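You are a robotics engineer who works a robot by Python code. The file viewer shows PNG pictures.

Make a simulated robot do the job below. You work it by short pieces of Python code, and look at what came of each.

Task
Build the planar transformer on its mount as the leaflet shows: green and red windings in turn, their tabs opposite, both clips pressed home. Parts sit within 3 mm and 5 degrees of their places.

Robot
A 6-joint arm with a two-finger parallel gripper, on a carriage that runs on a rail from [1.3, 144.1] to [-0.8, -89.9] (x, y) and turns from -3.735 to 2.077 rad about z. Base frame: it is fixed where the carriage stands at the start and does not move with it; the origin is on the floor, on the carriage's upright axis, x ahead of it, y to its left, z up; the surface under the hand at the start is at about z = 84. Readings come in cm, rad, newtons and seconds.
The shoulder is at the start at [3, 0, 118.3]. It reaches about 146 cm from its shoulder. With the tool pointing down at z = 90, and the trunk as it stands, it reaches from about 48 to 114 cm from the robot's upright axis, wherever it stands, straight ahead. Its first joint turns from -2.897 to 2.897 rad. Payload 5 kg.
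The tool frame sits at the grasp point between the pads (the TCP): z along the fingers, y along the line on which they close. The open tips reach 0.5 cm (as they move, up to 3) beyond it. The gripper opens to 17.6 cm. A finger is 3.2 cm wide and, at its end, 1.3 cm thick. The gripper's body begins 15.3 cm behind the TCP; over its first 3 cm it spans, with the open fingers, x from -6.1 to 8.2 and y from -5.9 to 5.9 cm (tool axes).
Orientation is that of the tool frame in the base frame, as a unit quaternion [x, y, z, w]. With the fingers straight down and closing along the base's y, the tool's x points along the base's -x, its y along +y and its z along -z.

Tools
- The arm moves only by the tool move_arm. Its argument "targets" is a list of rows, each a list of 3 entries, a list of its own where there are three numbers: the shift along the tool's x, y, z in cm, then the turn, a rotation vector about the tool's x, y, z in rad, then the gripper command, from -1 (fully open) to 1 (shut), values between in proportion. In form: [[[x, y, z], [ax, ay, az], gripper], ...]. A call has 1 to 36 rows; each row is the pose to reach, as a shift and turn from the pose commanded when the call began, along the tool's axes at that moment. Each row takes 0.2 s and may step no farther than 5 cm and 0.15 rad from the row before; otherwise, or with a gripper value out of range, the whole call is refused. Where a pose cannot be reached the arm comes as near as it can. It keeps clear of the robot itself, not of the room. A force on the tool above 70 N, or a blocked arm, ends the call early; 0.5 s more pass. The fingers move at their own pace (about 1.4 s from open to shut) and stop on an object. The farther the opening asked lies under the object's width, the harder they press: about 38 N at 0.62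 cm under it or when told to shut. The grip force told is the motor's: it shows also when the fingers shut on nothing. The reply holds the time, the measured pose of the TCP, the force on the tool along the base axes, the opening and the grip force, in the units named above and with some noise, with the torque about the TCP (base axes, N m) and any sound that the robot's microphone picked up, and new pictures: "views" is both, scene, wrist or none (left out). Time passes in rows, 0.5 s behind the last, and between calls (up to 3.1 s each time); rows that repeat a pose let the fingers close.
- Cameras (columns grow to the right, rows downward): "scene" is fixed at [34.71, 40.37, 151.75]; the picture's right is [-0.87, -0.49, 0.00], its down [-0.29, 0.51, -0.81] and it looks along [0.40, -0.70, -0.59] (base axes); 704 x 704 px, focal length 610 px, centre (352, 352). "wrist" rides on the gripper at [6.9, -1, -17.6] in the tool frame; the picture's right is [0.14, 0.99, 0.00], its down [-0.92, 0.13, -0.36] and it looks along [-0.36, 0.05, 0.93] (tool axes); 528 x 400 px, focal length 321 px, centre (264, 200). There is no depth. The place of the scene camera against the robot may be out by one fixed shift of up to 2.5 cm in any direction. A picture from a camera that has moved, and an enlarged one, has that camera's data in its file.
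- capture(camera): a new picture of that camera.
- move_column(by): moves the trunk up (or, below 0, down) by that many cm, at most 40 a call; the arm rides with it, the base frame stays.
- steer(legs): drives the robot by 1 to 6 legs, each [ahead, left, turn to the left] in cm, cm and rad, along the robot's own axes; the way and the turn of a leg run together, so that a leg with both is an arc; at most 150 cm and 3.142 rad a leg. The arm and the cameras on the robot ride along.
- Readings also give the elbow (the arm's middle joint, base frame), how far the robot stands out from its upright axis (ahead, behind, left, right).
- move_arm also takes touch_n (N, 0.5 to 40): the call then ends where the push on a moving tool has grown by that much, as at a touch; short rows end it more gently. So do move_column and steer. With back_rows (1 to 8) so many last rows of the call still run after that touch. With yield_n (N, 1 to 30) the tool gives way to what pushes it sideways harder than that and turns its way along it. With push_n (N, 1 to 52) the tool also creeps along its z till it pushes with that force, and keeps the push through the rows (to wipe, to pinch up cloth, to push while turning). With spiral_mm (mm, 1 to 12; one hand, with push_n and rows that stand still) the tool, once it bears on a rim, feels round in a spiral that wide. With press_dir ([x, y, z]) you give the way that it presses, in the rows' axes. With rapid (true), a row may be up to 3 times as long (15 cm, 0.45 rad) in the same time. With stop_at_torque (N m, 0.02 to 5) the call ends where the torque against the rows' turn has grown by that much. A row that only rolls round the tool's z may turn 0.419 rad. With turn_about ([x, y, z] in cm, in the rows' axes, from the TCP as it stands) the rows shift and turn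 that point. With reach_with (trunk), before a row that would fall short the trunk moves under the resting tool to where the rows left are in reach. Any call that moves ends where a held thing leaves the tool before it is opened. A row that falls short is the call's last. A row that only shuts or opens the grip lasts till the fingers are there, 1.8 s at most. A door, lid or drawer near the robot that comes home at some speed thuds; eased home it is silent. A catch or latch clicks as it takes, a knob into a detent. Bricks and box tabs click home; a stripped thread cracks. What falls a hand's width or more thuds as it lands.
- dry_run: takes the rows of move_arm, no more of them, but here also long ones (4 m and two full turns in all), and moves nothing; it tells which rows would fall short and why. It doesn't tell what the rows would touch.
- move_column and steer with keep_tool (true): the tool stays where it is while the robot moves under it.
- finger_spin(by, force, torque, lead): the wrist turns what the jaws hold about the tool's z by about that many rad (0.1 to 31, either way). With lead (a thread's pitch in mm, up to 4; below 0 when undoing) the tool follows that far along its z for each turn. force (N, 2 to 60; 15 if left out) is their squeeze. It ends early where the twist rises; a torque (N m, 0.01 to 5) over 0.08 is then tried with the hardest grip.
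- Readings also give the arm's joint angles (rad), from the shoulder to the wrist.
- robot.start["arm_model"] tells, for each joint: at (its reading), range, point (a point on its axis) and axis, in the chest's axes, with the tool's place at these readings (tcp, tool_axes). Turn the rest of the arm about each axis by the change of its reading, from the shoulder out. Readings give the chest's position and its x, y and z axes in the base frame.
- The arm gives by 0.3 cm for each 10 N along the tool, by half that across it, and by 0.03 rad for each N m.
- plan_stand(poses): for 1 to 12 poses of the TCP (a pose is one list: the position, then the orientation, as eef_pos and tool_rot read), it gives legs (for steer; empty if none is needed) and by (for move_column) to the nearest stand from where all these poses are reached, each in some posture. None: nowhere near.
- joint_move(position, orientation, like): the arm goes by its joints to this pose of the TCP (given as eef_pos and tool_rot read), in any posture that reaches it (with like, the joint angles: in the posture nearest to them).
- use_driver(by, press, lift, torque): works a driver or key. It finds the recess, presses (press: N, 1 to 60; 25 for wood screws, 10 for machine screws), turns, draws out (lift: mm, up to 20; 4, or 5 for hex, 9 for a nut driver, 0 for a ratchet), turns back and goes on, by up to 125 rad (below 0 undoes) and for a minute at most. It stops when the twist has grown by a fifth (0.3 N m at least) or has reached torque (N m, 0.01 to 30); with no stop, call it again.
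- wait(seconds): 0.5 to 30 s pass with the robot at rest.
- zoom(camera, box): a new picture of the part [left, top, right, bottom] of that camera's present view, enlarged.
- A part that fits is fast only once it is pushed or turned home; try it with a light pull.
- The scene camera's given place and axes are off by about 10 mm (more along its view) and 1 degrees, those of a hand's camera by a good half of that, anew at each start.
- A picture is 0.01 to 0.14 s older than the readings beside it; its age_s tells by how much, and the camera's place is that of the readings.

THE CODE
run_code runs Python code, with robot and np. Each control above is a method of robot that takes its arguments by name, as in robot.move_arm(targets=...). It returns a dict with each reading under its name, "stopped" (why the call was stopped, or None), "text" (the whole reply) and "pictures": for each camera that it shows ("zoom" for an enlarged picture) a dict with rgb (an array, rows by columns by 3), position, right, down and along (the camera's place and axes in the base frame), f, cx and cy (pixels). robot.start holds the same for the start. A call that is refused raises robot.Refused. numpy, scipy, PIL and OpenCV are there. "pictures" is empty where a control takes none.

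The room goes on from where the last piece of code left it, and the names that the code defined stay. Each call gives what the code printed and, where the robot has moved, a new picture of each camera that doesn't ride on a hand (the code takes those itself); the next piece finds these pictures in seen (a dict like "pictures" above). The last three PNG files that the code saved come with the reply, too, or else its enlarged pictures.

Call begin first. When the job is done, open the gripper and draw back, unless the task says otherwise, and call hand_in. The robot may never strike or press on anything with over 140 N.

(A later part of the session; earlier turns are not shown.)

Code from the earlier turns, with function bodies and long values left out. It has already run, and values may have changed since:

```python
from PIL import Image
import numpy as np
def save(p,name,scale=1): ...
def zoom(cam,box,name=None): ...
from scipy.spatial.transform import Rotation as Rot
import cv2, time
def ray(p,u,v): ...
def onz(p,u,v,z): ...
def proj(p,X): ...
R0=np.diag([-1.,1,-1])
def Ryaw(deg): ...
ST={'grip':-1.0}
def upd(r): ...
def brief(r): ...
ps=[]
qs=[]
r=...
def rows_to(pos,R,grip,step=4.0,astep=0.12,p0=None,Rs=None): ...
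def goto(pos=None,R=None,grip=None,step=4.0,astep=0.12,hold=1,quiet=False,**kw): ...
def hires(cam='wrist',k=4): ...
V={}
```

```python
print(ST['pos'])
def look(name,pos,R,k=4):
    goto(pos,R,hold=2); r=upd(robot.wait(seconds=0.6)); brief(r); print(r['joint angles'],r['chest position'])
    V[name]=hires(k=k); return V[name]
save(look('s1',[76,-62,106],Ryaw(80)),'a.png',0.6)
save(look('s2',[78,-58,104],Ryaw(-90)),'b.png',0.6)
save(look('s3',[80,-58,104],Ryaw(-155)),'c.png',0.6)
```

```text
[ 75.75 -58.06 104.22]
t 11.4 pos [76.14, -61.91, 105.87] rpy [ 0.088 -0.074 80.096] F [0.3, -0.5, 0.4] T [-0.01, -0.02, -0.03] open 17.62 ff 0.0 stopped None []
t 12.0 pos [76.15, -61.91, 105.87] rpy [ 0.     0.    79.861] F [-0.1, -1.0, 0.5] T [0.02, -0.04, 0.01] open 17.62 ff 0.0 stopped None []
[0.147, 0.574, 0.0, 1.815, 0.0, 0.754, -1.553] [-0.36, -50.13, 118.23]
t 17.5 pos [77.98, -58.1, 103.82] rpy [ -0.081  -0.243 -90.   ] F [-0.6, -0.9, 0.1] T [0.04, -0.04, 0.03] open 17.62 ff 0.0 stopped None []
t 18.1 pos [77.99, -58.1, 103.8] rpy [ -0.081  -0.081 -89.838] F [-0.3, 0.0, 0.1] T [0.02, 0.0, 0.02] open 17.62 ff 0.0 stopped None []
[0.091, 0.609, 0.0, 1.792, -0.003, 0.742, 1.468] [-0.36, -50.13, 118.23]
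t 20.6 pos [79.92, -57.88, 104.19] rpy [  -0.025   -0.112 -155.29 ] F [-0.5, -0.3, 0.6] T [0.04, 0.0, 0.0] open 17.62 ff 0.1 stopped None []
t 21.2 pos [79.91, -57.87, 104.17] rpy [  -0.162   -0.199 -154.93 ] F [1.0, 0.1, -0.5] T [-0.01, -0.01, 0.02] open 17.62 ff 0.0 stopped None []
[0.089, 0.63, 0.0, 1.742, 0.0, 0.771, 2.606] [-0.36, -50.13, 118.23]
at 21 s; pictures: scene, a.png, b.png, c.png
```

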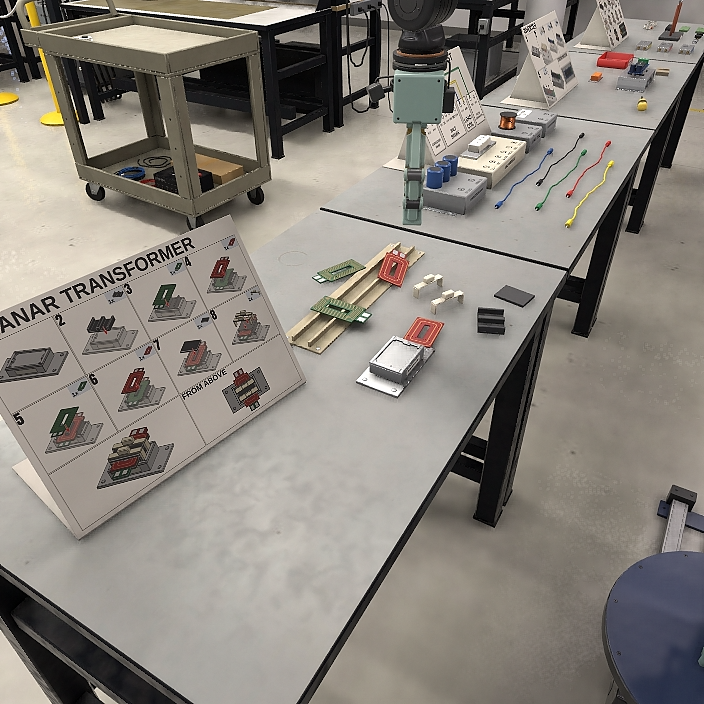

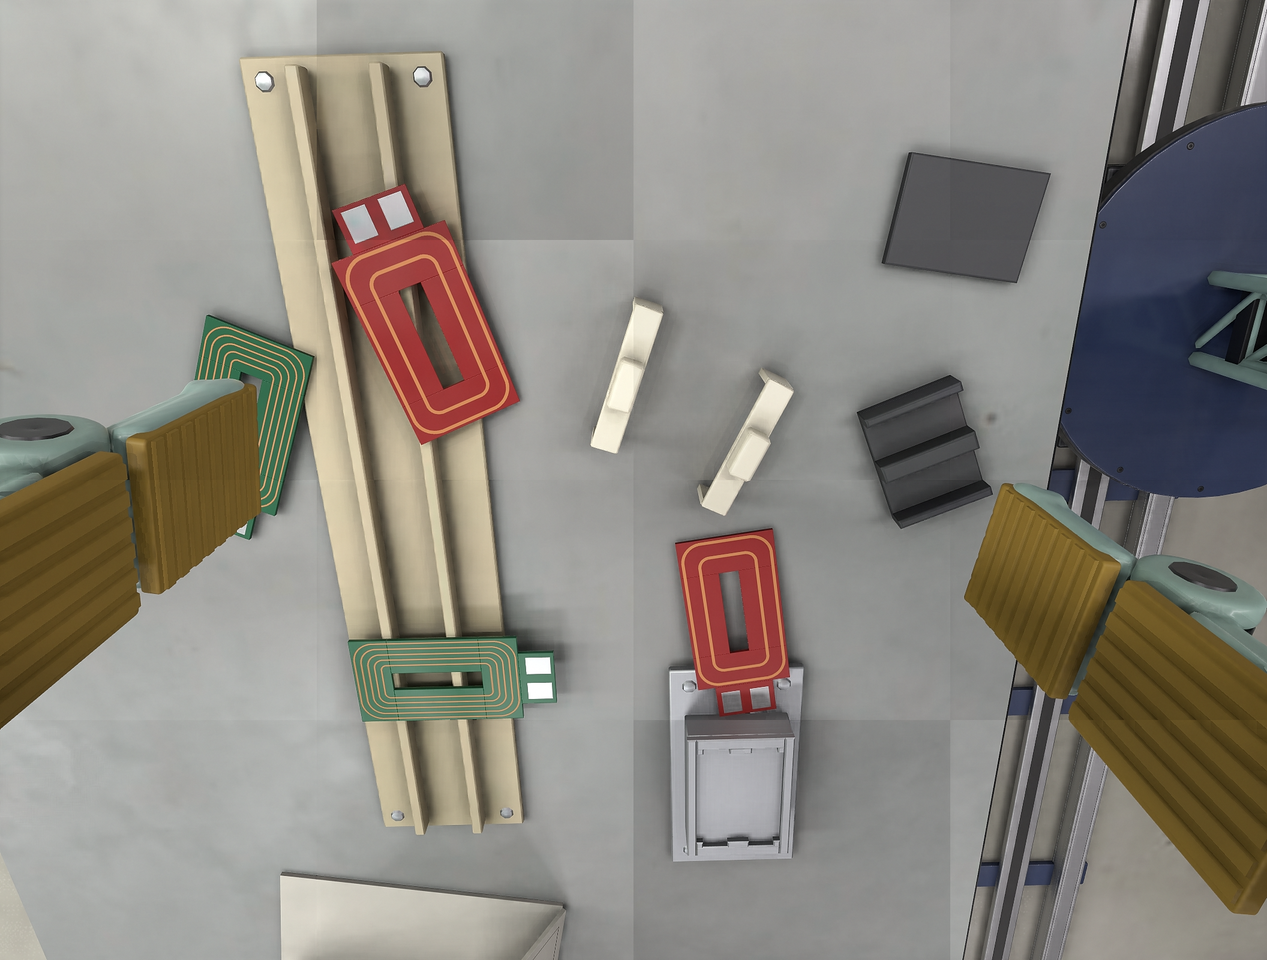

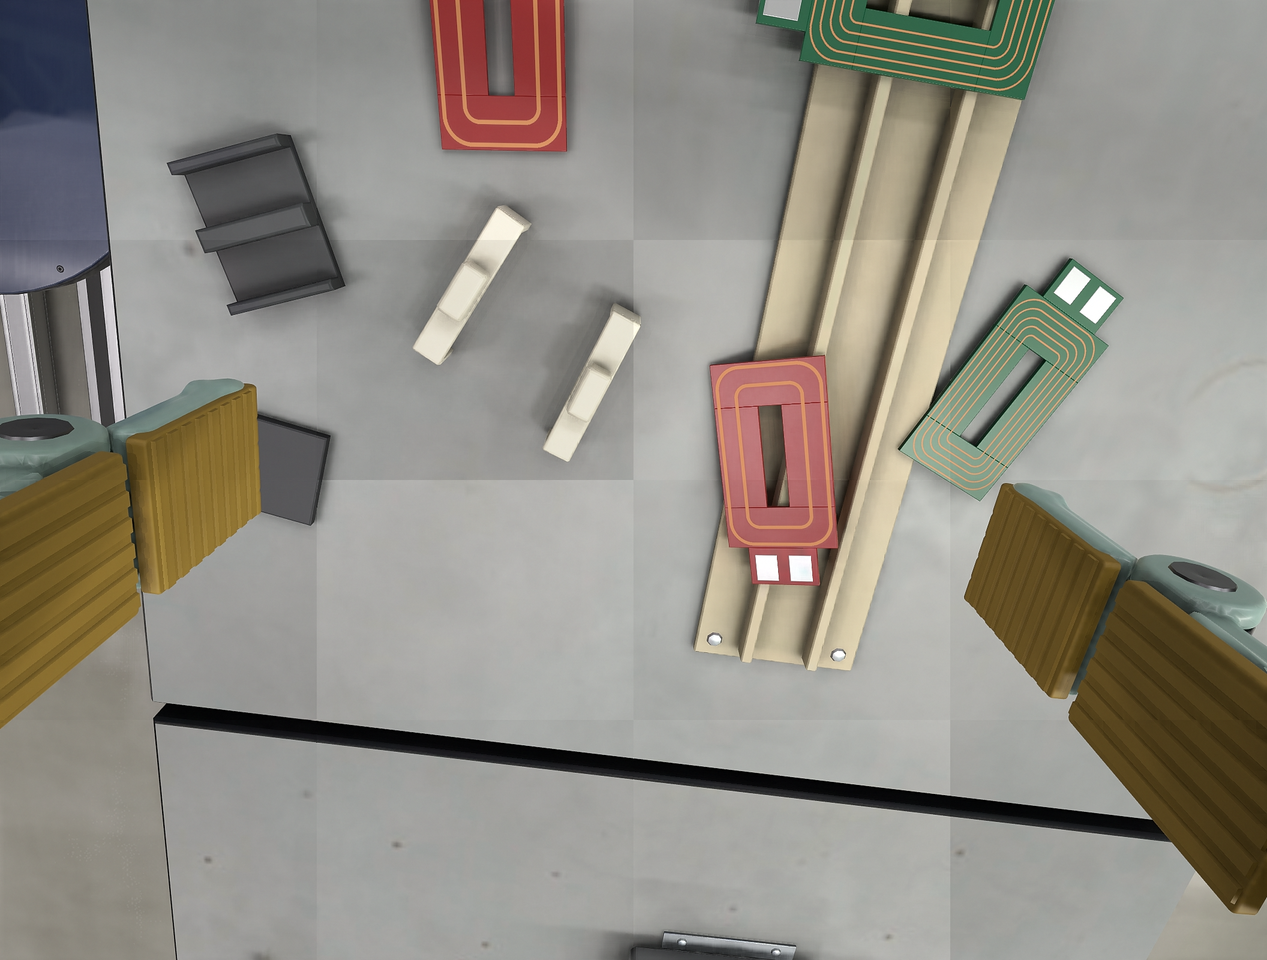

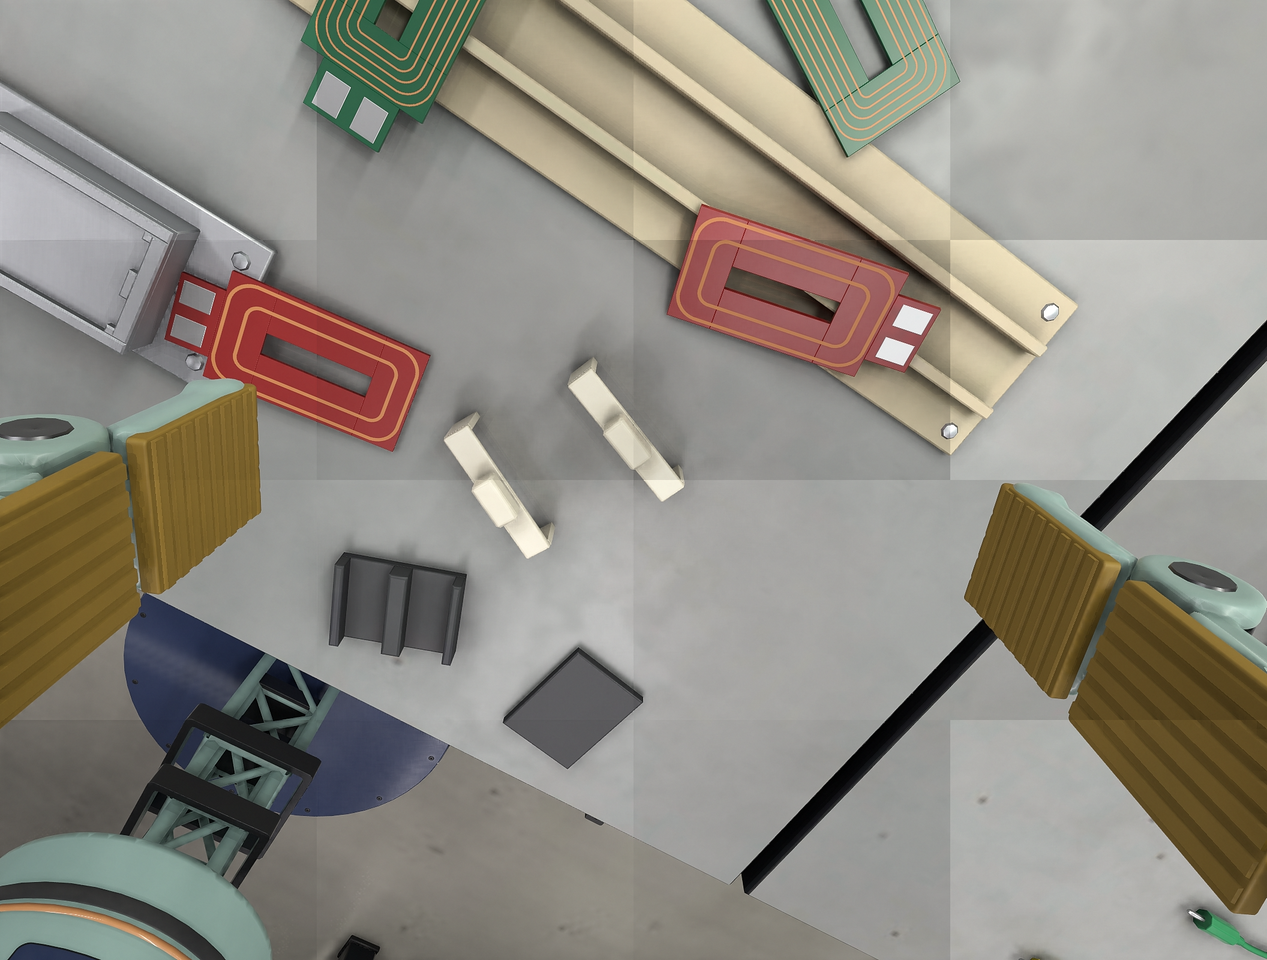

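```python
def Rtilt(yaw,rx=0,ry=0): # tilt about base axes after yaw
    return Rot.from_euler('xy',[rx,ry],degrees=True).as_matrix()@Ryaw(yaw)
goto([76,-56,104],Ryaw(-70))
save(look('s4',[72,-45,96],Ryaw(0)),'a.png',0.6)
save(look('s5',[76,-60,100],Rtilt(0,0,25)),'b.png',0.6)
save(look('s6',[76,-60,100],Rtilt(0,25,0)),'c.png',0.6)
```

```text
t 24.5 pos [76.09, -56.07, 103.94] rpy [  0.479  -0.085 -69.797] F [-0.4, 0.0, -1.1] T [0.0, 0.01, 0.02] open 17.62 ff 0.1 stopped None []
t 27.3 pos [72.01, -45.09, 96.13] rpy [-0.115  0.229 -0.229] F [0.8, -0.2, 0.5] T [-0.05, 0.03, -0.03] open 17.62 ff 0.1 stopped None []
t 27.9 pos [72.0, -45.09, 96.14] rpy [-0.115  0.229 -0.229] F [-0.4, 0.0, 0.2] T [0.03, -0.04, -0.01] open 17.62 ff 0.1 stopped None []
[-0.087, 0.639, 0.0, 1.977, -0.007, 0.531, 0.086] [-0.36, -50.13, 118.23]
t 29.4 pos [76.11, -59.91, 99.95] rpy [ 0.274 24.958  0.178] F [1.0, -1.0, -0.8] T [-0.07, 0.0, 0.0] open 17.62 ff 0.1 stopped None []
t 30.0 pos [76.12, -59.92, 99.93] rpy [ 0.151 24.958  0.151] F [0.7, -0.3, -0.5] T [-0.03, -0.01, 0.01] open 17.62 ff 0.0 stopped None []
[0.099, 0.827, 0.0, 1.496, -0.049, 1.253, -0.087] [-0.35, -50.13, 118.23]
t 31.6 pos [76.02, -59.92, 99.95] rpy [24.822  0.025 -0.112] F [-0.1, 0.1, 0.9] T [-0.02, -0.01, -0.02] open 17.62 ff 0.0 stopped None []
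t 32.2 pos [75.92, -59.97, 99.96] rpy [24.821  0.161 -0.199] F [0.1, 0.7, 0.2] T [0.01, 0.0, 0.01] open 17.62 ff 0.1 stopped None []
[0.302, 0.702, 0.0, 1.794, 0.552, 0.869, -0.717] [-0.36, -50.13, 118.23]
at 32 s; pictures: scene, a.png, b.png, c.png
```

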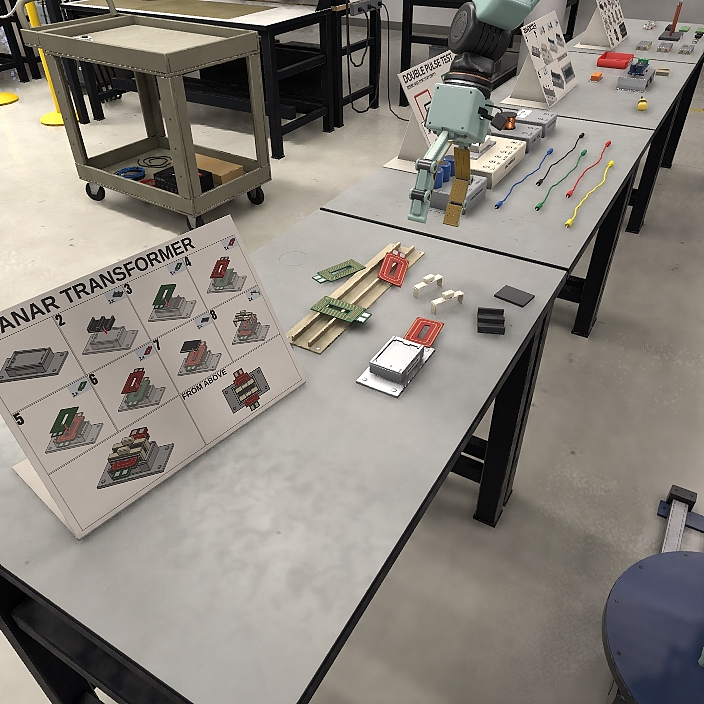

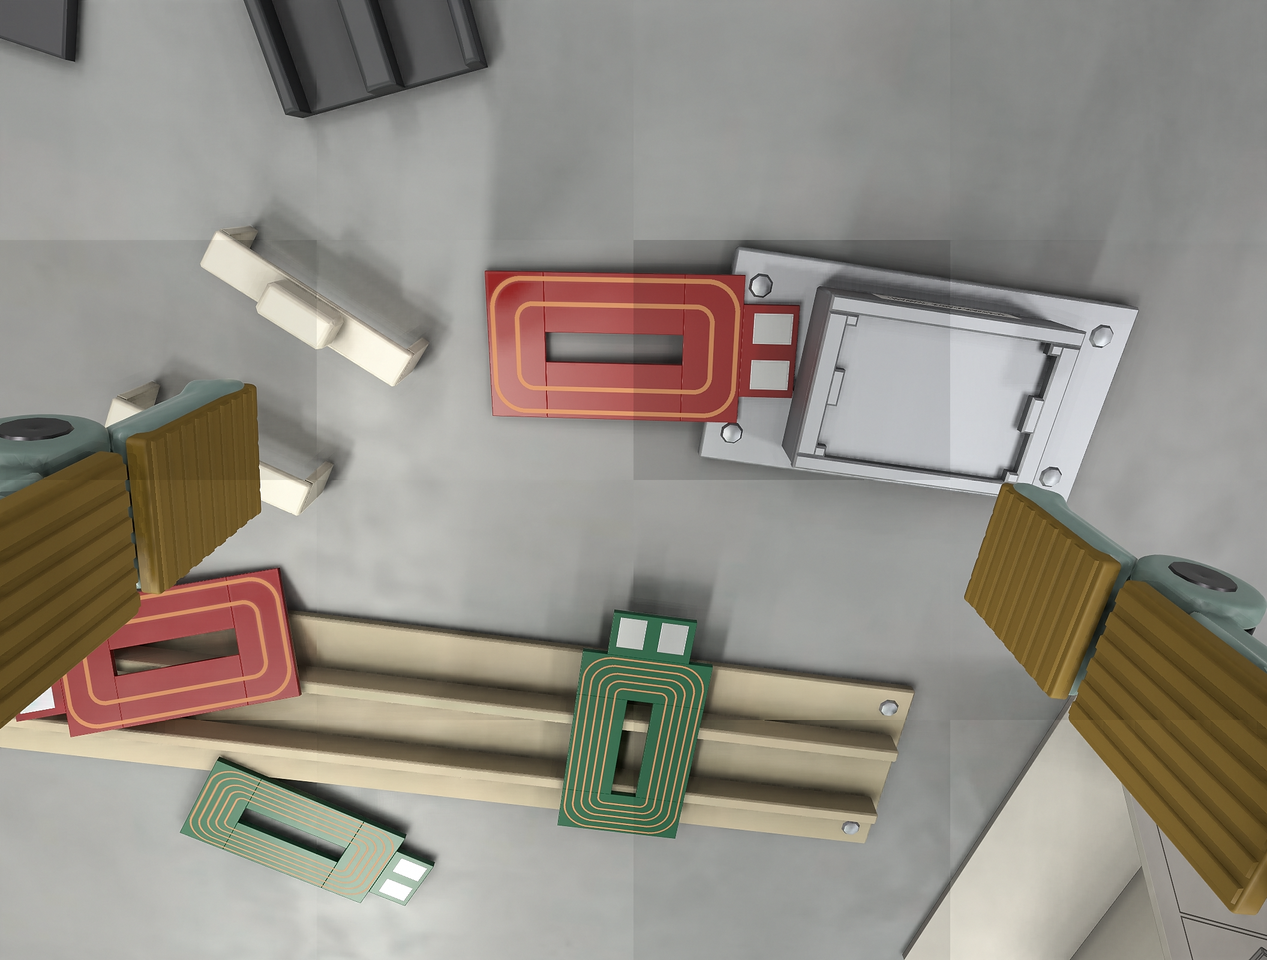

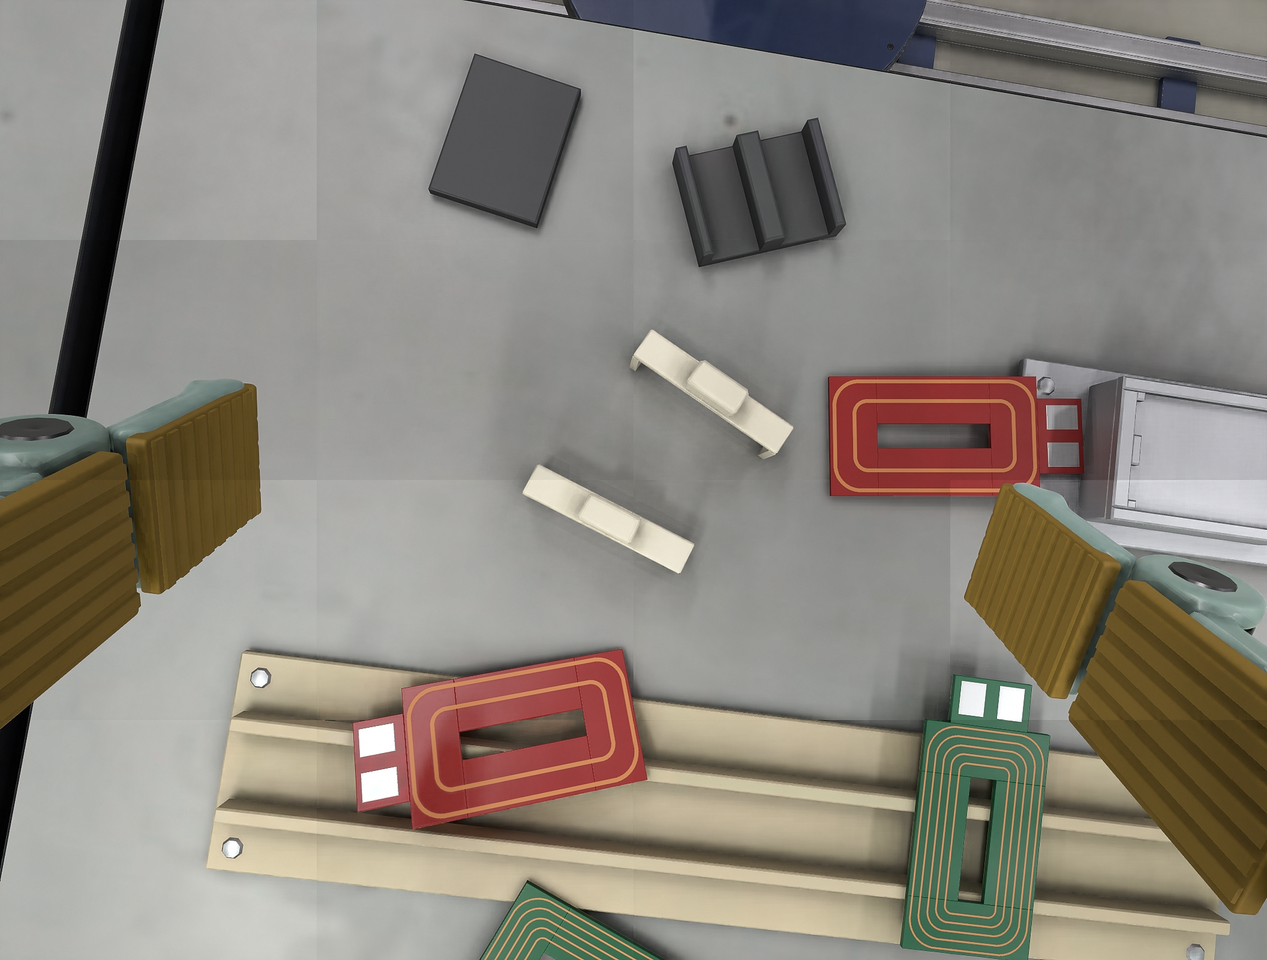

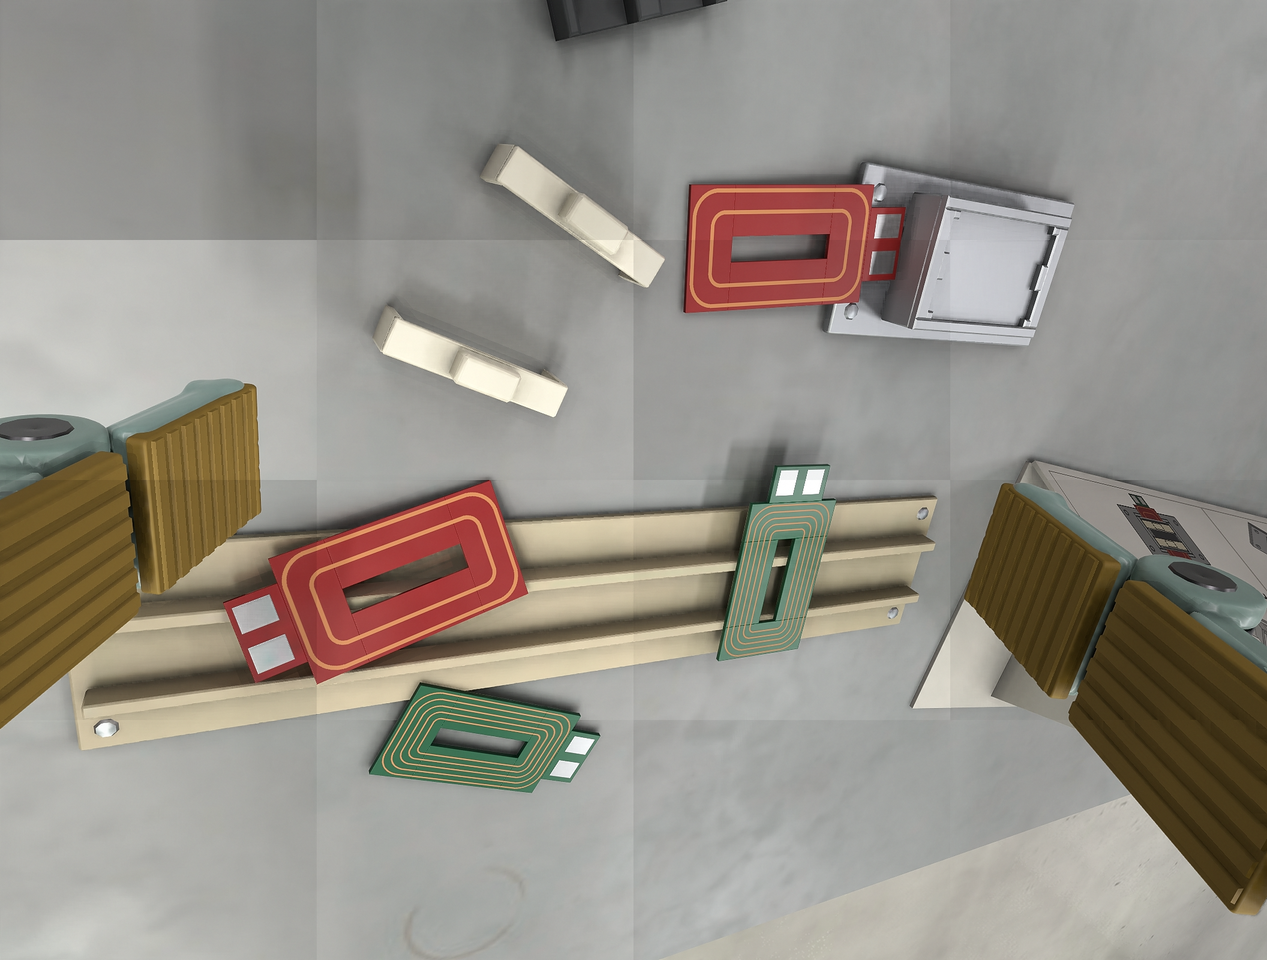

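```python
from scipy.optimize import least_squares
from scipy import ndimage as ndi
obs0={'s0':(0.75,dict(R1a=(1298,315),R1b=(1287,363),R2a=(498,657),R2b=(505,699),G1a=(1120,635),G1b=(1161,640),G2a=(835,906),G2b=(816,929))),
's1':(0.6,dict(R1a=(762,697),R1b=(732,701),R2a=(395,209),R2b=(358,223),G1a=(538,665),G1b=(540,690))),
's2':(0.6,dict(R2a=(767,568),R2b=(801,568),G2a=(1072,285),G2b=(1099,304))),
's3':(0.6,dict(G1b=(331,94),G1a=(369,119),R1b=(197,296),R1a=(189,330),R2b=(912,319),R2a=(895,352))),
's4':(0.6,dict(R1a=(772,329),R1b=(769,375),G1a=(632,633),G1b=(673,638),G2a=(410,869),G2b=(396,890))),
's5':(0.6,dict(R1a=(1062,417),R1b=(1063,455),R2a=(377,739),R2b=(379,785),G1a=(972,698),G1b=(1011,704))),
's6':(0.6,dict(R2a=(255,614),R2b=(271,656),G1a=(787,483),G1b=(814,482),G2a=(580,745),G2b=(564,769)))}
def padc(p,u,v,red,w=70):
    u=int(u);v=int(v); x0=max(0,u-w);y0=max(0,v-w)
    im=p['rgb'][y0:v+w,x0:u+w].astype(float)
    ch=im[...,1] if red else im[...,0]
    c=np.median(ch[v-y0-4:v-y0+5,u-x0-4:u-x0+5])
    m0=ch>c*0.8
    l,_=ndi.label(m0); m=l==l[v-y0,u-x0]
    ring=ndi.binary_dilation(m,iterations=5)&~ndi.binary_dilation(m,iterations=2)
    bg=np.median(ch[ring])
    l,_=ndi.label(ch>(c+bg)/2); m=ndi.binary_fill_holes(l==l[v-y0,u-x0])
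    yy,xx=np.nonzero(m); return np.array([xx.mean()+x0+.5,yy.mean()+y0+.5]),m.sum()
obs=[]
for vn,(s,d) in obs0.items():
    for n,(u,v) in d.items():
        c,a=padc(V[vn],u/s,v/s,n[0]=='R'); 
        if np.linalg.norm(c-np.array([u,v])/s)>4: print('off',vn,n,c-np.array([u,v])/s,a)
        else: obs.append((vn,n,c))
def camM(p): return np.c_[p['right'],p['down'],p['along']]
def corr(p,c):
    M=camM(p); q=dict(p)
    M2=M@Rot.from_rotvec(c[3:6]).as_matrix()
    q.update(position=np.array(p['position'])+M@c[:3],right=M2[:,0],down=M2[:,1],along=M2[:,2])
    if len(c)>6: q['f']=p['f']*(1+c[6])
    return q
names=sorted({o[1] for o in obs})
X0=np.array([[onz(V[o[0]],*o[2],85) for o in obs if o[1]==n][0] for n in names])
def fit(nc):
    def res(x):
        c=x[:nc]; X=x[nc:].reshape(-1,3)
        return np.concatenate([proj(corr(V[vn],c),X[names.index(n)])[0]-uv for vn,n,uv in obs])
    s=least_squares(res,np.r_[np.zeros(nc),X0.ravel()],x_scale='jac')
    cov=np.linalg.inv(s.jac.T@s.jac)*np.mean(s.fun**2)
    print('rms',np.sqrt(np.mean(s.fun**2)),'cal',s.x[:nc].round(4),'sd',np.sqrt(np.diag(cov))[:nc].round(4))
    for n,X in zip(names,s.x[nc:].reshape(-1,3)): print(n,X)
    return s
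s6=fit(6); s7=fit(7)
for o,r_ in zip(obs,s6.fun.reshape(-1,2)): print(o[0],o[1],r_.round(1),end='; ')
```

```text
rms 1.6508035705761432 cal [-0.024 -0.593  1.063 -0.002  0.004 -0.001] sd [0.077 0.055 0.056 0.001 0.002 0.001]
G1a [ 81.901 -43.78   85.873]
G1b [ 81.921 -42.096  85.876]
G2a [ 97.587 -52.666  84.381]
G2b [ 99.122 -53.346  84.282]
R1a [ 69.235 -40.442  84.987]
R1b [ 70.899 -40.227  84.989]
R2a [ 86.283 -68.057  85.978]
R2b [ 87.786 -67.568  86.559]
rms 1.6275254163256738 cal [-0.032 -0.544  1.394 -0.001  0.004 -0.001 -0.01 ] sd [0.075 0.062 0.215 0.002 0.002 0.001 0.006]
G1a [ 81.895 -43.785  85.899]
G1b [ 81.913 -42.103  85.907]
G2a [ 97.607 -52.661  84.39 ]
G2b [ 99.146 -53.341  84.29 ]
R1a [ 69.242 -40.46   85.048]
R1b [ 70.903 -40.242  85.044]
R2a [ 86.283 -68.048  86.005]
R2b [ 87.783 -67.558  86.586]
s0 R1a [ 2.8 -0.4]; s0 R1b [ 2.7 -0.5]; s0 R2a [-0.4 -1.2]; s0 R2b [-0.3 -1.1]; s0 G1a [ 2.  -0.4]; s0 G1b [ 2.1 -0.2]; s0 G2a [-1.  -0.5]; s0 G2b [-1.1 -0.6]; s1 R1a [-3.3  0.8]; s1 R1b [-3.1  0.7]; s1 R2a [-3.5  0.8]; s1 R2b [-3.6  0.7]; s1 G1a [-2.8  0.4]; s1 G1b [-2.7  0.4]; s2 R2a [-0.5 -3.8]; s2 R2b [-0.5 -3.8]; s2 G2a [-0.4 -3.2]; s2 G2b [-0.3 -3.3]; s3 G1b [1.5 2. ]; s3 G1a [1.4 1.9]; s3 R1b [2.8 2.2]; s3 R1a [2.9 2.1]; s3 R2b [1.6 2.3]; s3 R2a [1.6 2.3]; s4 R1a [ 0.7 -0.7]; s4 R1b [ 0.9 -0.5]; s4 G1a [1.6 0.5]; s4 G1b [1.8 0.5]; s4 G2a [-1.4  1. ]; s4 G2b [-1.5  1. ]; s5 R1a [-0.2  0.5]; s5 R1b [-0.2  0.6]; s5 R2a [ 0.6 -1.6]; s5 R2b [ 0.6 -1.7]; s5 G1a [-1.3 -0.4]; s5 G1b [-1.4 -0.3]; s6 R2a [-0.4  1.2]; s6 R2b [-0.4  1.1]; s6 G1a [0.4 0. ]; s6 G1b [0.4 0. ]; s6 G2a [-1.2  0.3]; s6 G2b [-1.2  0.2];
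at 32 s; pictures: none, as the robot has not moved
```

```python
def fit2(useK,useB,useF=False):
    def cam(vn,x):
        p=corr(V[vn],np.r_[x[:6],x[10]*useF])
        if useB:
            B=Rot.from_rotvec(x[7:10]).as_matrix(); t=V[vn]['tpos']
            p.update(position=t+B@(p['position']-t),right=B@p['right'],down=B@p['down'],along=B@p['along'])
        return p
    def res(x):
        X=x[11:].reshape(-1,3); out=[]
        for vn,n,uv in obs:
            p=cam(vn,x); q=proj(p,X[names.index(n)])[0]; c=np.array([p['cx'],p['cy']]); e=(q-c)/p['f']
            out.append(c+p['f']*e*(1+useK*x[6]*(e@e))-uv)
        return np.r_[np.concatenate(out),x[6:11]*1e-2]
    s=least_squares(res,np.r_[np.zeros(11),X0.ravel()],x_scale='jac')
    print(useK,useB,useF,'rms',np.sqrt(np.mean(s.fun[:-5]**2)).round(2),[round(float(v),4) for v in s.x[:11]]); return s
for a in [(1,0,0),(0,1,0),(1,1,0),(1,1,1)]: s=fit2(*a)
s=fit2(0,1,0)
for n,X in zip(names,s.x[11:].reshape(-1,3)): print(n,X)
for o,r_ in zip(obs,s.fun[:-5].reshape(-1,2)): print(o[0],o[1],r_.round(1),end='; ')
print()
for vn in V:
    p=V[vn]; print(vn,p['tR'].T@(p['position']-p['tpos']),(p['tR'].T@camM(p)).T.ravel())
```

```text
1 0 0 rms 1.63 [-0.0221, -0.5535, 0.9253, -0.0008, 0.0039, -0.0005, 0.0108, -0.0, -0.0, 0.0, -0.0]
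0 1 0 rms 1.49 [-0.0249, -0.4329, 0.9357, 0.0012, 0.0042, -0.0021, 0.0, -0.0006, -0.0179, 0.0013, -0.0]
1 1 0 rms 1.48 [-0.0229, -0.3953, 0.8026, 0.0023, 0.0041, -0.002, 0.0104, -0.0006, -0.0178, 0.0014, -0.0]
1 1 1 rms 1.41 [-0.0411, -0.3062, 1.4282, 0.0043, 0.0048, -0.0029, 0.0048, -0.0013, -0.0207, 0.0005, -0.0174]
0 1 0 rms 1.49 [-0.0249, -0.4329, 0.9357, 0.0012, 0.0042, -0.0021, 0.0, -0.0006, -0.0179, 0.0013, -0.0]
G1a [ 82.186 -43.748  86.017]
G1b [ 82.203 -42.058  86.015]
G2a [ 97.946 -52.619  84.808]
G2b [ 99.485 -53.296  84.736]
R1a [ 69.496 -40.408  84.859]
R1b [ 71.167 -40.192  84.899]
R2a [ 86.654 -68.066  86.197]
R2b [ 88.144 -67.568  86.815]
s0 R1a [ 2.5 -1.5]; s0 R1b [ 2.5 -1.5]; s0 R2a [-0.2 -2. ]; s0 R2b [-0.2 -1.9]; s0 G1a [ 2.  -1.2]; s0 G1b [ 2.1 -1. ]; s0 G2a [-1.1 -0.6]; s0 G2b [-1.2 -0.6]; s1 R1a [-2.1  1.3]; s1 R1b [-2.   1.2]; s1 R2a [-2.   0.1]; s1 R2b [-2.   0.1]; s1 G1a [-1.9  0.6]; s1 G1b [-1.8  0.7]; s2 R2a [-0.  -3.8]; s2 R2b [ 0.1 -3.8]; s2 G2a [-0.8 -3.2]; s2 G2b [-0.8 -3.3]; s3 G1b [1.1 1.6]; s3 G1a [1.  1.5]; s3 R1b [1.7 1.5]; s3 R1a [1.7 1.4]; s3 R2b [1.8 1.8]; s3 R2a [1.8 1.8]; s4 R1a [0.3 0.3]; s4 R1b [0.4 0.3]; s4 G1a [1.4 0.1]; s4 G1b [1.5 0.1]; s4 G2a [-1.1  0.5]; s4 G2b [-1.1  0.5]; s5 R1a [-1.3  1. ]; s5 R1b [-1.3  1.1]; s5 R2a [-0.6 -1. ]; s5 R2b [-0.6 -1.2]; s5 G1a [-1.8 -0.1]; s5 G1b [-1.9  0. ]; s6 R2a [0.8 1.5]; s6 R2b [0.9 1.4]; s6 G1a [0.6 1.4]; s6 G1b [0.6 1.4]; s6 G2a [-1.   1.4]; s6 G2b [-1.   1.4]; 
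s0 [  6.766  -0.761 -17.615] [ 0.139  0.99   0.002 -0.923  0.131 -0.362 -0.358  0.048  0.932]
s1 [  6.935  -0.814 -17.6  ] [ 0.14   0.99  -0.001 -0.923  0.13  -0.363 -0.36   0.052  0.932]
s2 [  6.887  -0.906 -17.838] [ 0.136  0.991  0.001 -0.923  0.127 -0.363 -0.359  0.049  0.932]
s3 [  6.958  -0.918 -17.692] [ 0.136  0.991 -0.    -0.923  0.127 -0.362 -0.359  0.049  0.932]
s4 [  6.777  -0.962 -17.591] [ 0.137  0.991  0.002 -0.923  0.129 -0.362 -0.359  0.048  0.932]
s5 [  6.885  -0.927 -17.799] [ 0.138  0.99   0.002 -0.923  0.129 -0.362 -0.359  0.048  0.932]
s6 [  6.875  -0.959 -17.731] [ 0.137  0.991 -0.001 -0.924  0.127 -0.361 -0.358  0.05   0.932]
at 32 s; pictures: none, as the robot has not moved
```

```python
Cm=np.mean([V[v]['tR'].T@camM(V[v]) for v in V],0); Cm=Rot.from_matrix(Cm).as_matrix(); Cp=np.array([6.9,-0.9,-17.7])
def fit3(wp,wr,show=False):
    def cam(vn,x):
        p=dict(V[vn]); 
        Rt=p['tR'] if wr else camM(p)@Cm.T
        M=Rt@Cm
        p.update(position=wp*(p['tpos']+Rt@Cp)+(1-wp)*p['position'],right=M[:,0],down=M[:,1],along=M[:,2])
        return corr(p,x[:6])
    def res(x):
        X=x[6:].reshape(-1,3); cs={vn:cam(vn,x) for vn in obs0}
        return np.concatenate([proj(cs[vn],X[names.index(n)])[0]-uv for vn,n,uv in obs])
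    s=least_squares(res,np.r_[np.zeros(6),X0.ravel()],x_scale='jac')
    print(wp,wr,'rms',np.sqrt(np.mean(s.fun**2)).round(2),[round(float(v),4) for v in s.x[:6]])
    if show:
        for n,X in zip(names,s.x[6:].reshape(-1,3)): print(n,X)
    return s
for a in [(0,0),(1,0),(1,1),(0.5,0)]: fit3(*a,show=a==(1,0))
# free per-view poses to check the pinhole model
def res(x):
    X=x[:24].reshape(-1,3); P=x[24:].reshape(-1,6); vs=list(obs0)
    cs={vn:corr(corr(V[vn],s6.x[:6]),P[i]) for i,vn in enumerate(vs)}
    return np.r_[np.concatenate([proj(cs[vn],X[names.index(n)])[0]-uv for vn,n,uv in obs])/0.2,(P/np.array([.1,.1,.1,.002,.002,.002])).ravel()]
s=least_squares(res,np.r_[s6.x[6:],np.zeros(42)],x_scale='jac'); print(np.sqrt(np.mean(s.fun[:80]**2))*0.2)
np.set_printoptions(precision=4); print(s.x[24:].reshape(-1,6)); np.set_printoptions(precision=3); print(s.x[:24].reshape(-1,3))
```

```text
0 0 rms 1.65 [-0.0235, -0.5925, 1.0635, -0.0019, 0.004, -0.0006]
1 0 rms 1.41 [-0.1202, -0.5133, 0.8327, -0.0011, 0.0068, 0.0025]
G1a [ 81.939 -43.733  85.955]
G1b [ 81.963 -42.04   85.961]
G2a [ 97.708 -52.676  84.403]
G2b [ 99.251 -53.362  84.302]
R1a [ 69.179 -40.282  84.942]
R1b [ 70.863 -40.076  84.96 ]
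R2a [ 86.307 -68.131  86.01 ]
R2b [ 87.817 -67.644  86.597]
1 1 rms 1.49 [-0.1043, -0.5746, 0.7887, -0.0028, 0.0067, 0.0031]
0.5 0 rms 1.14 [-0.0742, -0.5522, 0.9508, -0.0015, 0.0055, 0.0009]
0.0435127604368786
[[-0.022  -0.0324 -0.056  -0.0001  0.0005  0.0012]
 [-0.0884  0.0147  0.0311  0.0008 -0.0008  0.    ]
 [-0.0132 -0.0685 -0.0194  0.0014  0.0003  0.0004]
 [-0.0534  0.0545  0.0364  0.001   0.003   0.0013]
 [-0.0022 -0.0057 -0.1099  0.0004  0.0005 -0.0004]
 [-0.0389  0.0879  0.0828  0.0022  0.0005  0.001 ]
 [-0.0415  0.0191 -0.0052  0.0002  0.     -0.0006]]
[[ 81.928 -43.798  85.82 ]
 [ 81.948 -42.111  85.819]
 [ 97.634 -52.634  84.337]
 [ 99.17  -53.316  84.24 ]
 [ 69.228 -40.4    84.834]
 [ 70.902 -40.19   84.847]
 [ 86.315 -68.084  85.907]
 [ 87.818 -67.594  86.493]]
at 32 s; pictures: none, as the robot has not moved
```

```python
# joint adjustment: mean of both readings as prior, free per-view poses
def prior_cam(p,c):
    q=dict(p); Rt=Rot.from_matrix(np.array([p['tR'],camM(p)@Cm.T])).mean([0.3,0.7]).as_matrix(); M=Rt@Cm
    q.update(position=0.5*(p['tpos']+Rt@Cp)+0.5*np.array(p['position']),right=M[:,0],down=M[:,1],along=M[:,2])
    return corr(q,c)
vs=list(obs0)
def res(x):
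    c=x[:6]; X=x[6:30].reshape(-1,3); P=x[30:].reshape(-1,6)
    cs={vn:corr(prior_cam(V[vn],c),P[i]) for i,vn in enumerate(vs)}
    return np.r_[np.concatenate([proj(cs[vn],X[names.index(n)])[0]-uv for vn,n,uv in obs])/0.1,(P/np.array([.06,.06,.06,.001,.001,.001])).ravel()]
s=least_squares(res,np.r_[s6.x,np.zeros(42)],x_scale='jac'); CAL=s.x[:6].copy(); print(CAL.round(4).tolist(), np.sqrt(np.diag(np.linalg.inv(s.jac.T@s.jac)))[:6].round(4).tolist())
P=s.x[30:].reshape(-1,6); print(P.round(4).tolist())
C={vn:corr(prior_cam(V[vn],CAL),P[i]) for i,vn in enumerate(vs)}
PAD=dict(zip(names,s.x[6:30].reshape(-1,3))); print(PAD)
for uv in [(582,650),(712,664),(675,838),(558,825),(615,611),(697,620),(626,700),(652,703),(636,797),(611,794)]:
    print(onz(C['s4'],uv[0]/.6,uv[1]/.6,PAD['G1a'][2]))
def tri(items):
    A=np.zeros((3,3));b=np.zeros(3);rs=[]
    for p,u,v in items:
        o,d=ray(p,u,v); M=np.eye(3)-np.outer(d,d); A+=M; b+=M@o; rs.append((o,M))
    X=np.linalg.solve(A,b); return X,max(np.linalg.norm(M@(X-o)) for o,M in rs)
def T(**k): return tri([(C[v],uv[0]/obs0[v][0],uv[1]/obs0[v][0]) for v,uv in k.items()])
print('R1',T(s0=(1009,255),s1=(773,529),s2=(442,150),s3=(394,449),s4=(486,271),s5=(829,377),s6=(691,184)))
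print('R1',T(s0=(997,405),s1=(676,543),s2=(567,151),s3=(430,355),s4=(493,415),s5=(831,494),s6=(686,312)))
print('R1',T(s0=(1276,260),s4=(745,275),s5=(1036,377),s6=(875,184),s1=(789,679)))
print('R2',T(s0=(750,571),s1=(519,399),s2=(711,365),s3=(668,314),s4=(279,569),s5=(623,650),s6=(491,481)))
print('R2',T(s0=(770,700),s1=(423,443),s2=(825,355),s3=(703,205),s4=(300,695),s5=(647,780),s6=(527,592)))
print('R2',T(s0=(541,739),s1=(332,266),s2=(837,548),s3=(909,272),s4=(71,737),s5=(414,828),s6=(318,683)))
print('R2',T(s0=(519,607),s1=(445,222),s2=(729,547),s3=(855,376),s5=(402,688),s6=(270,558)))
print('G2',T(s0=(658,779),s1=(313,355),s2=(901,450),s3=(848,155),s4=(220,760),s5=(527,883),s6=(420,685)))
print('G2',T(s0=(601,860),s1=(207,316),s2=(979,500),s3=(959,81),s4=(180,832),s6=(370,773)))
print('G2',T(s0=(776,944),s2=(1107,346),s4=(361,902),s6=(533,793)))
print('I',T(s1=(910,152),s3=(642,696),s5=(430,187)),T(s1=(1050,173),s3=(568,768),s5=(475,54)),T(s1=(1019,281),s3=(504,720),s5=(581,89)))
```

```text
[-0.0652, -0.4635, 0.7961, 0.0003, 0.0053, 0.0004] [0.0343, 0.0488, 0.1545, 0.0007, 0.0008, 0.0018]
[[0.0182, 0.0206, -0.0, -0.0005, 0.0001, 0.0002], [-0.0068, 0.0036, 0.0264, -0.0002, -0.0004, 0.0002], [-0.0252, -0.0291, -0.0429, 0.0003, -0.0, -0.0008], [0.044, 0.0013, 0.0262, -0.0001, 0.0003, 0.0008], [0.0127, -0.0081, -0.0443, -0.0002, -0.0, -0.0006], [-0.0482, -0.0028, 0.026, 0.001, -0.0002, 0.0002], [0.0052, 0.0146, 0.0086, -0.0003, 0.0002, 0.0]]
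{'G1a': array([ 81.953, -43.739,  85.961]), 'G1b': array([ 81.975, -42.044,  85.96 ]), 'G2a': array([ 97.715, -52.618,  84.447]), 'G2b': array([ 99.26 , -53.303,  84.344]), 'R1a': array([ 69.198, -40.316,  84.981]), 'R1b': array([ 70.879, -40.107,  84.994]), 'R2a': array([ 86.347, -68.131,  86.037]), 'R2b': array([ 87.856, -67.64 ,  86.625])}
[ 82.993 -45.664  85.961]
[ 82.944 -40.263  85.961]
[ 92.414 -40.33   85.961]
[ 92.364 -45.705  85.961]
[ 80.993 -44.556  85.961]
[ 80.961 -41.223  85.961]
[ 85.196 -43.55   85.961]
[ 85.199 -42.442  85.961]
[ 90.292 -42.422  85.961]
[ 90.273 -43.547  85.961]
R1 (array([ 68.666, -50.898,  84.16 ]), np.float64(0.10439663432807862))
R1 (array([ 74.003, -50.219,  84.247]), np.float64(0.06229465896528571))
R1 (array([ 67.506, -41.654,  84.957]), np.float64(0.11213639373606198))
R2 (array([ 81.922, -58.665,  84.208]), np.float64(0.08791244102939993))
R2 (array([ 86.716, -57.13 ,  86.   ]), np.float64(0.08711801564940715))
R2 (array([ 89.2  , -66.007,  87.119]), np.float64(0.09821493756329447))
R2 (array([ 84.37 , -67.571,  85.303]), np.float64(0.060464420634167335))
G2 (array([ 91.92 , -61.429,  84.621]), np.float64(0.08454635289063883))
G2 (array([ 96.71 , -63.58 ,  84.466]), np.float64(0.04458173155099221))
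G2 (array([100.389, -55.044,  84.34 ]), np.float64(0.05062973054915951))
I (array([ 62.698, -69.801,  83.828]), np.float64(0.15821544147392583)) (array([ 56.442, -68.624,  84.46 ]), np.float64(0.011318339138225109)) (array([ 57.036, -63.77 ,  84.056]), np.float64(0.08302557866127562))
at 32 s; pictures: none, as the robot has not moved
```

```python
def extrude(polys,z0,z1,axes=(0,1,2)):
    # polys: list of loops, outer CCW, holes CW, in (axes[0],axes[1]); extruded along axes[2]
    E=[]
    def mk(a,b,c):
        v=np.zeros(3); v[list(axes)]=[a,b,c]; return v
    for P_ in polys:
        n=len(P_); N=[]
        for i in range(n):
            a=np.array(P_[i],float);b=np.array(P_[(i+1)%n],float); d=(b-a)/np.linalg.norm(b-a); N.append(mk(d[1],-d[0],0))
            E.append((mk(*a,z1),mk(*b,z1),N[-1],mk(0,0,1))); E.append((mk(*a,z0),mk(*b,z0),N[-1],mk(0,0,-1)))
        for i in range(n):
            a=np.array(P_[i-1]);b=np.array(P_[i]);c=np.array(P_[(i+1)%n]); u=b-a;w=c-b
            if u[0]*w[1]-u[1]*w[0]>0: E.append((mk(*b,z0),mk(*b,z1),N[i-1],N[i]))
    return E
def rect(x0,x1,y0,y1): return [(x0,y0),(x1,y0),(x1,y1),(x0,y1)]
def m_wind(d):
    L,W_,t,tl,tw,sl,sw=d; L/=2;W_/=2;tw/=2;sl/=2;sw/=2
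    out=[(-L,-W_),(L,-W_),(L,-tw),(L+tl,-tw),(L+tl,tw),(L,tw),(L,W_),(-L,W_)]
    B=[([-L,-W_,-t],[L,-sw,0]),([-L,sw,-t],[L,W_,0]),([-L,-W_,-t],[-sl,W_,0]),([sl,-W_,-t],[L,W_,0]),([L-.1,-tw,-t],[L+tl,tw,0])]
    return extrude([out,rect(-sl,sl,-sw,sw)[::-1]],-t,0),B
def m_box(d):
    a,b,t=d; return extrude([rect(-a/2,a/2,-b/2,b/2)],-t,0),[([-a/2,-b/2,-t],[a/2,b/2,0])]
def m_E(d): # x: along the legs' length(depth), y: across; origin at bottom centre
    D,W_,H,tb,lo,lc=d; w=W_/2
    prof=[(-w,0),(w,0),(w,H),(w-lo,H),(w-lo,tb),(lc/2,tb),(lc/2,H),(-lc/2,H),(-lc/2,tb),(-w+lo,tb),(-w+lo,H),(-w,H)]
    B=[([-D/2,-w,0],[D/2,w,tb]),([-D/2,-w,0],[D/2,-w+lo,H]),([-D/2,w-lo,0],[D/2,w,H]),([-D/2,-lc/2,0],[D/2,lc/2,H])]
    return extrude([prof],-D/2,D/2,(1,2,0)),B
def occluded(o,X,B,eps=0.015):
    D=o-X; occ=np.zeros(len(X),bool)
    for lo,hi in B:
        lo=np.array(lo)+eps;hi=np.array(hi)-eps
        with np.errstate(all='ignore'):
            t1=(lo-X)/D;t2=(hi-X)/D
        tn=np.minimum(t1,t2).max(1);tf=np.maximum(t1,t2).min(1); occ|=(tn<tf)&(tf>0)&(tn<1)
    return occ
def pose(x): return Rot.from_euler('xyz',x[3:6],degrees=True).as_matrix(),np.array(x[:3])
def samples(p,mf,d,x,sil=True,ds=0.25,others=()):
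    E,B=mf(np.array(d,float)); R,t=pose(x); o=R.T@(p['position']-t); idx=[];fr=[]
    for i,(a,b,n1,n2) in enumerate(E):
        m=(a+b)/2; f1=n1@(o-m)>0; f2=n2@(o-m)>0
        if (f1!=f2) or (not sil and f1):
            n=int(np.linalg.norm(b-a)/ds)
            if n>=2: idx+=[i]*(n-1); fr+=list(np.arange(1,n)/n)
    idx=np.array(idx);fr=np.array(fr)
    A=np.array([e[0] for e in E]);Bb=np.array([e[1] for e in E]); X=A[idx]+(Bb-A)[idx]*fr[:,None]
    ok=~occluded(o,X,B)
    for mf2,d2,x2 in others:
        R2,t2=pose(x2); ok&=~occluded(R2.T@(p['position']-t2),(X@R.T+t-t2)@R2,mf2(np.array(d2,float))[1],-0.03)
    return idx[ok],fr[ok]
def pts(mf,d,x,idx,fr):
    E,_=mf(np.array(d,float)); R,t=pose(x); A=np.array([e[0] for e in E]);Bb=np.array([e[1] for e in E])
    return (A[idx]+(Bb-A)[idx]*fr[:,None])@R.T+t,((Bb-A)[idx])@R.T
def fmask(p):
    if 'fm' not in p:
        h=cv2.cvtColor(cv2.GaussianBlur(p['rgb'],(0,0),1.5),cv2.COLOR_RGB2HSV)
        m=((h[...,0]>=16)&(h[...,0]<=26)&(h[...,1]>140)).astype(np.uint8)
        m=cv2.morphologyEx(m,cv2.MORPH_OPEN,np.ones((21,21),np.uint8)); p['fm']=cv2.dilate(m,np.ones((17,17),np.uint8))>0
    return p['fm']
def search(p,X,Dv,rad,thr=4):
    uv=proj(p,X); tv=proj(p,X+Dv*1e-3)-uv; tv/=np.linalg.norm(tv,axis=1)[:,None]; nv=np.c_[-tv[:,1],tv[:,0]]
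    s_=np.arange(-rad-1,rad+1.01,0.5); a_=np.arange(-3,4,1.5)
    G=uv[:,None,None,:]+nv[:,None,None,:]*s_[None,:,None,None]+tv[:,None,None,:]*a_[None,None,:,None]-0.5
    H,Wd=p['rgb'].shape[:2]; ok=(G[...,0].min((1,2))>0)&(G[...,0].max((1,2))<Wd-1)&(G[...,1].min((1,2))>0)&(G[...,1].max((1,2))<H-1)
    I=np.stack([ndi.map_coordinates(p['rgb'][...,c],[G[...,1],G[...,0]],order=1,output=float,mode='nearest').mean(2) for c in range(3)],-1)
    g=np.linalg.norm(I[:,4:]-I[:,:-4],axis=2)/2; ss=s_[2:-2]
    pk=np.zeros_like(g,bool); pk[:,1:-1]=(g[:,1:-1]>=g[:,:-2])&(g[:,1:-1]>=g[:,2:])
    k=np.argmax(pk*np.sqrt(g)*np.exp(-0.5*(ss/(rad*0.7))**2),1); r_=np.arange(len(k)); ok&=pk[r_,k]&(g[r_,k]>thr); k=np.clip(k,1,len(ss)-2)
    den=g[r_,k-1]-2*g[r_,k]+g[r_,k+1]; off=ss[k]+0.5*np.clip(0.5*(g[r_,k-1]-g[r_,k+1])/np.where(den==0,-1,den),-1,1)
    ui=np.clip(uv.astype(int),0,[Wd-1,H-1]); ok&=~fmask(p)[ui[:,1],ui[:,0]]
    return uv+nv*off[:,None],nv,ok
def fitpart(ps,mf,d,x,freed=(),freex=range(6),rads=(10,6,4,3,3),sil=True,others=(),verbose=True,prior=None,thr=4):
    d=np.array(d,float);x=np.array(x,float); freed=list(freed);freex=list(freex); xi=x.copy()
    for rad in rads:
        D=[]
        for p in ps:
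            idx,fr=samples(p,mf,d,x,sil,others=others)
            if len(idx)==0: continue
            X,Dv=pts(mf,d,x,idx,fr); q,nv,ok=search(p,X,Dv,rad,thr)
            if ok.sum(): D.append((p,idx[ok],fr[ok],q[ok],nv[ok]))
        def un(z):
            d2=d.copy();x2=x.copy(); d2[freed]=z[:len(freed)]; x2[freex]=z[len(freed):]; return d2,x2
        def res(z):
            d2,x2=un(z); o=[((proj(p,pts(mf,d2,x2,i,f)[0])-q)*nv).sum(1) for p,i,f,q,nv in D]
            if prior is not None: o.append((x2-xi)/np.array(prior))
            return np.concatenate(o)
        s=least_squares(res,np.r_[d[freed],x[freex]],loss='cauchy',f_scale=max(0.7,rad/5),x_scale='jac',max_nfev=30); d,x=un(s.x)
    if verbose: print('dims',d,'pose',x,'n',len(s.fun),'med',np.median(abs(s.fun)).round(2),'in',np.mean(abs(s.fun)<1.5).round(2))
    return d,x
def overlay(p,items,name=None,margin=40,scale=None,sil=False,box=None):
    UV=[]
    for mf,d,x in items:
        idx,fr=samples(p,mf,d,x,sil,ds=0.12); UV.append(proj(p,pts(mf,d,x,idx,fr)[0]))
    UV=np.vstack(UV); H,Wd=p['rgb'].shape[:2]
    x0,y0=np.maximum(UV.min(0)-margin,0).astype(int); x1,y1=np.minimum(UV.max(0)+margin,[Wd,H]).astype(int)
    if box: x0,y0,x1,y1=box
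    scale=scale or 800/max(x1-x0,y1-y0)
    im=cv2.resize(p['rgb'][y0:y1,x0:x1],None,fx=scale,fy=scale,interpolation=cv2.INTER_CUBIC)
    for u,v in UV: cv2.circle(im,(int(((u-x0)*scale-.5)*16),int(((v-y0)*scale-.5)*16)),16,(0,255,255),-1,cv2.LINE_AA,4)
    if name: Image.fromarray(im).save(name)
    return im
def montage(ims,name,cols=2):
    h=max(i.shape[0] for i in ims);w=max(i.shape[1] for i in ims); rows=-(-len(ims)//cols)
    M=np.zeros((h*rows,w*cols,3),np.uint8)
    for k,i in enumerate(ims): M[k//cols*h:k//cols*h+i.shape[0],k%cols*w:k%cols*w+i.shape[1]]=i
    Image.fromarray(M).save(name)
def from_corners(c_pl_r,c_pl_l,c_tb_any,side,L=9.4):
    pass
dW=[9.4,5.4,0.3,2.0,3.3,5.1,1.12]
dW,xG1=fitpart([C[v] for v in('s0','s1','s4','s5','s6')],m_wind,dW,[87.68,-42.99,85.96,0,0,179.5],freed=range(7))
montage([overlay(C[v],[(m_wind,dW,xG1)],scale=1.6) for v in('s0','s1','s4','s5')],'a.png')
```

```text
dims [9.349 5.412 0.258 2.001 3.391 5.132 1.128] pose [ 87.748 -42.962  85.978  -0.088  -0.195 179.418] n 832 med 0.31 in 1.0
at 32 s; pictures: a.png
```

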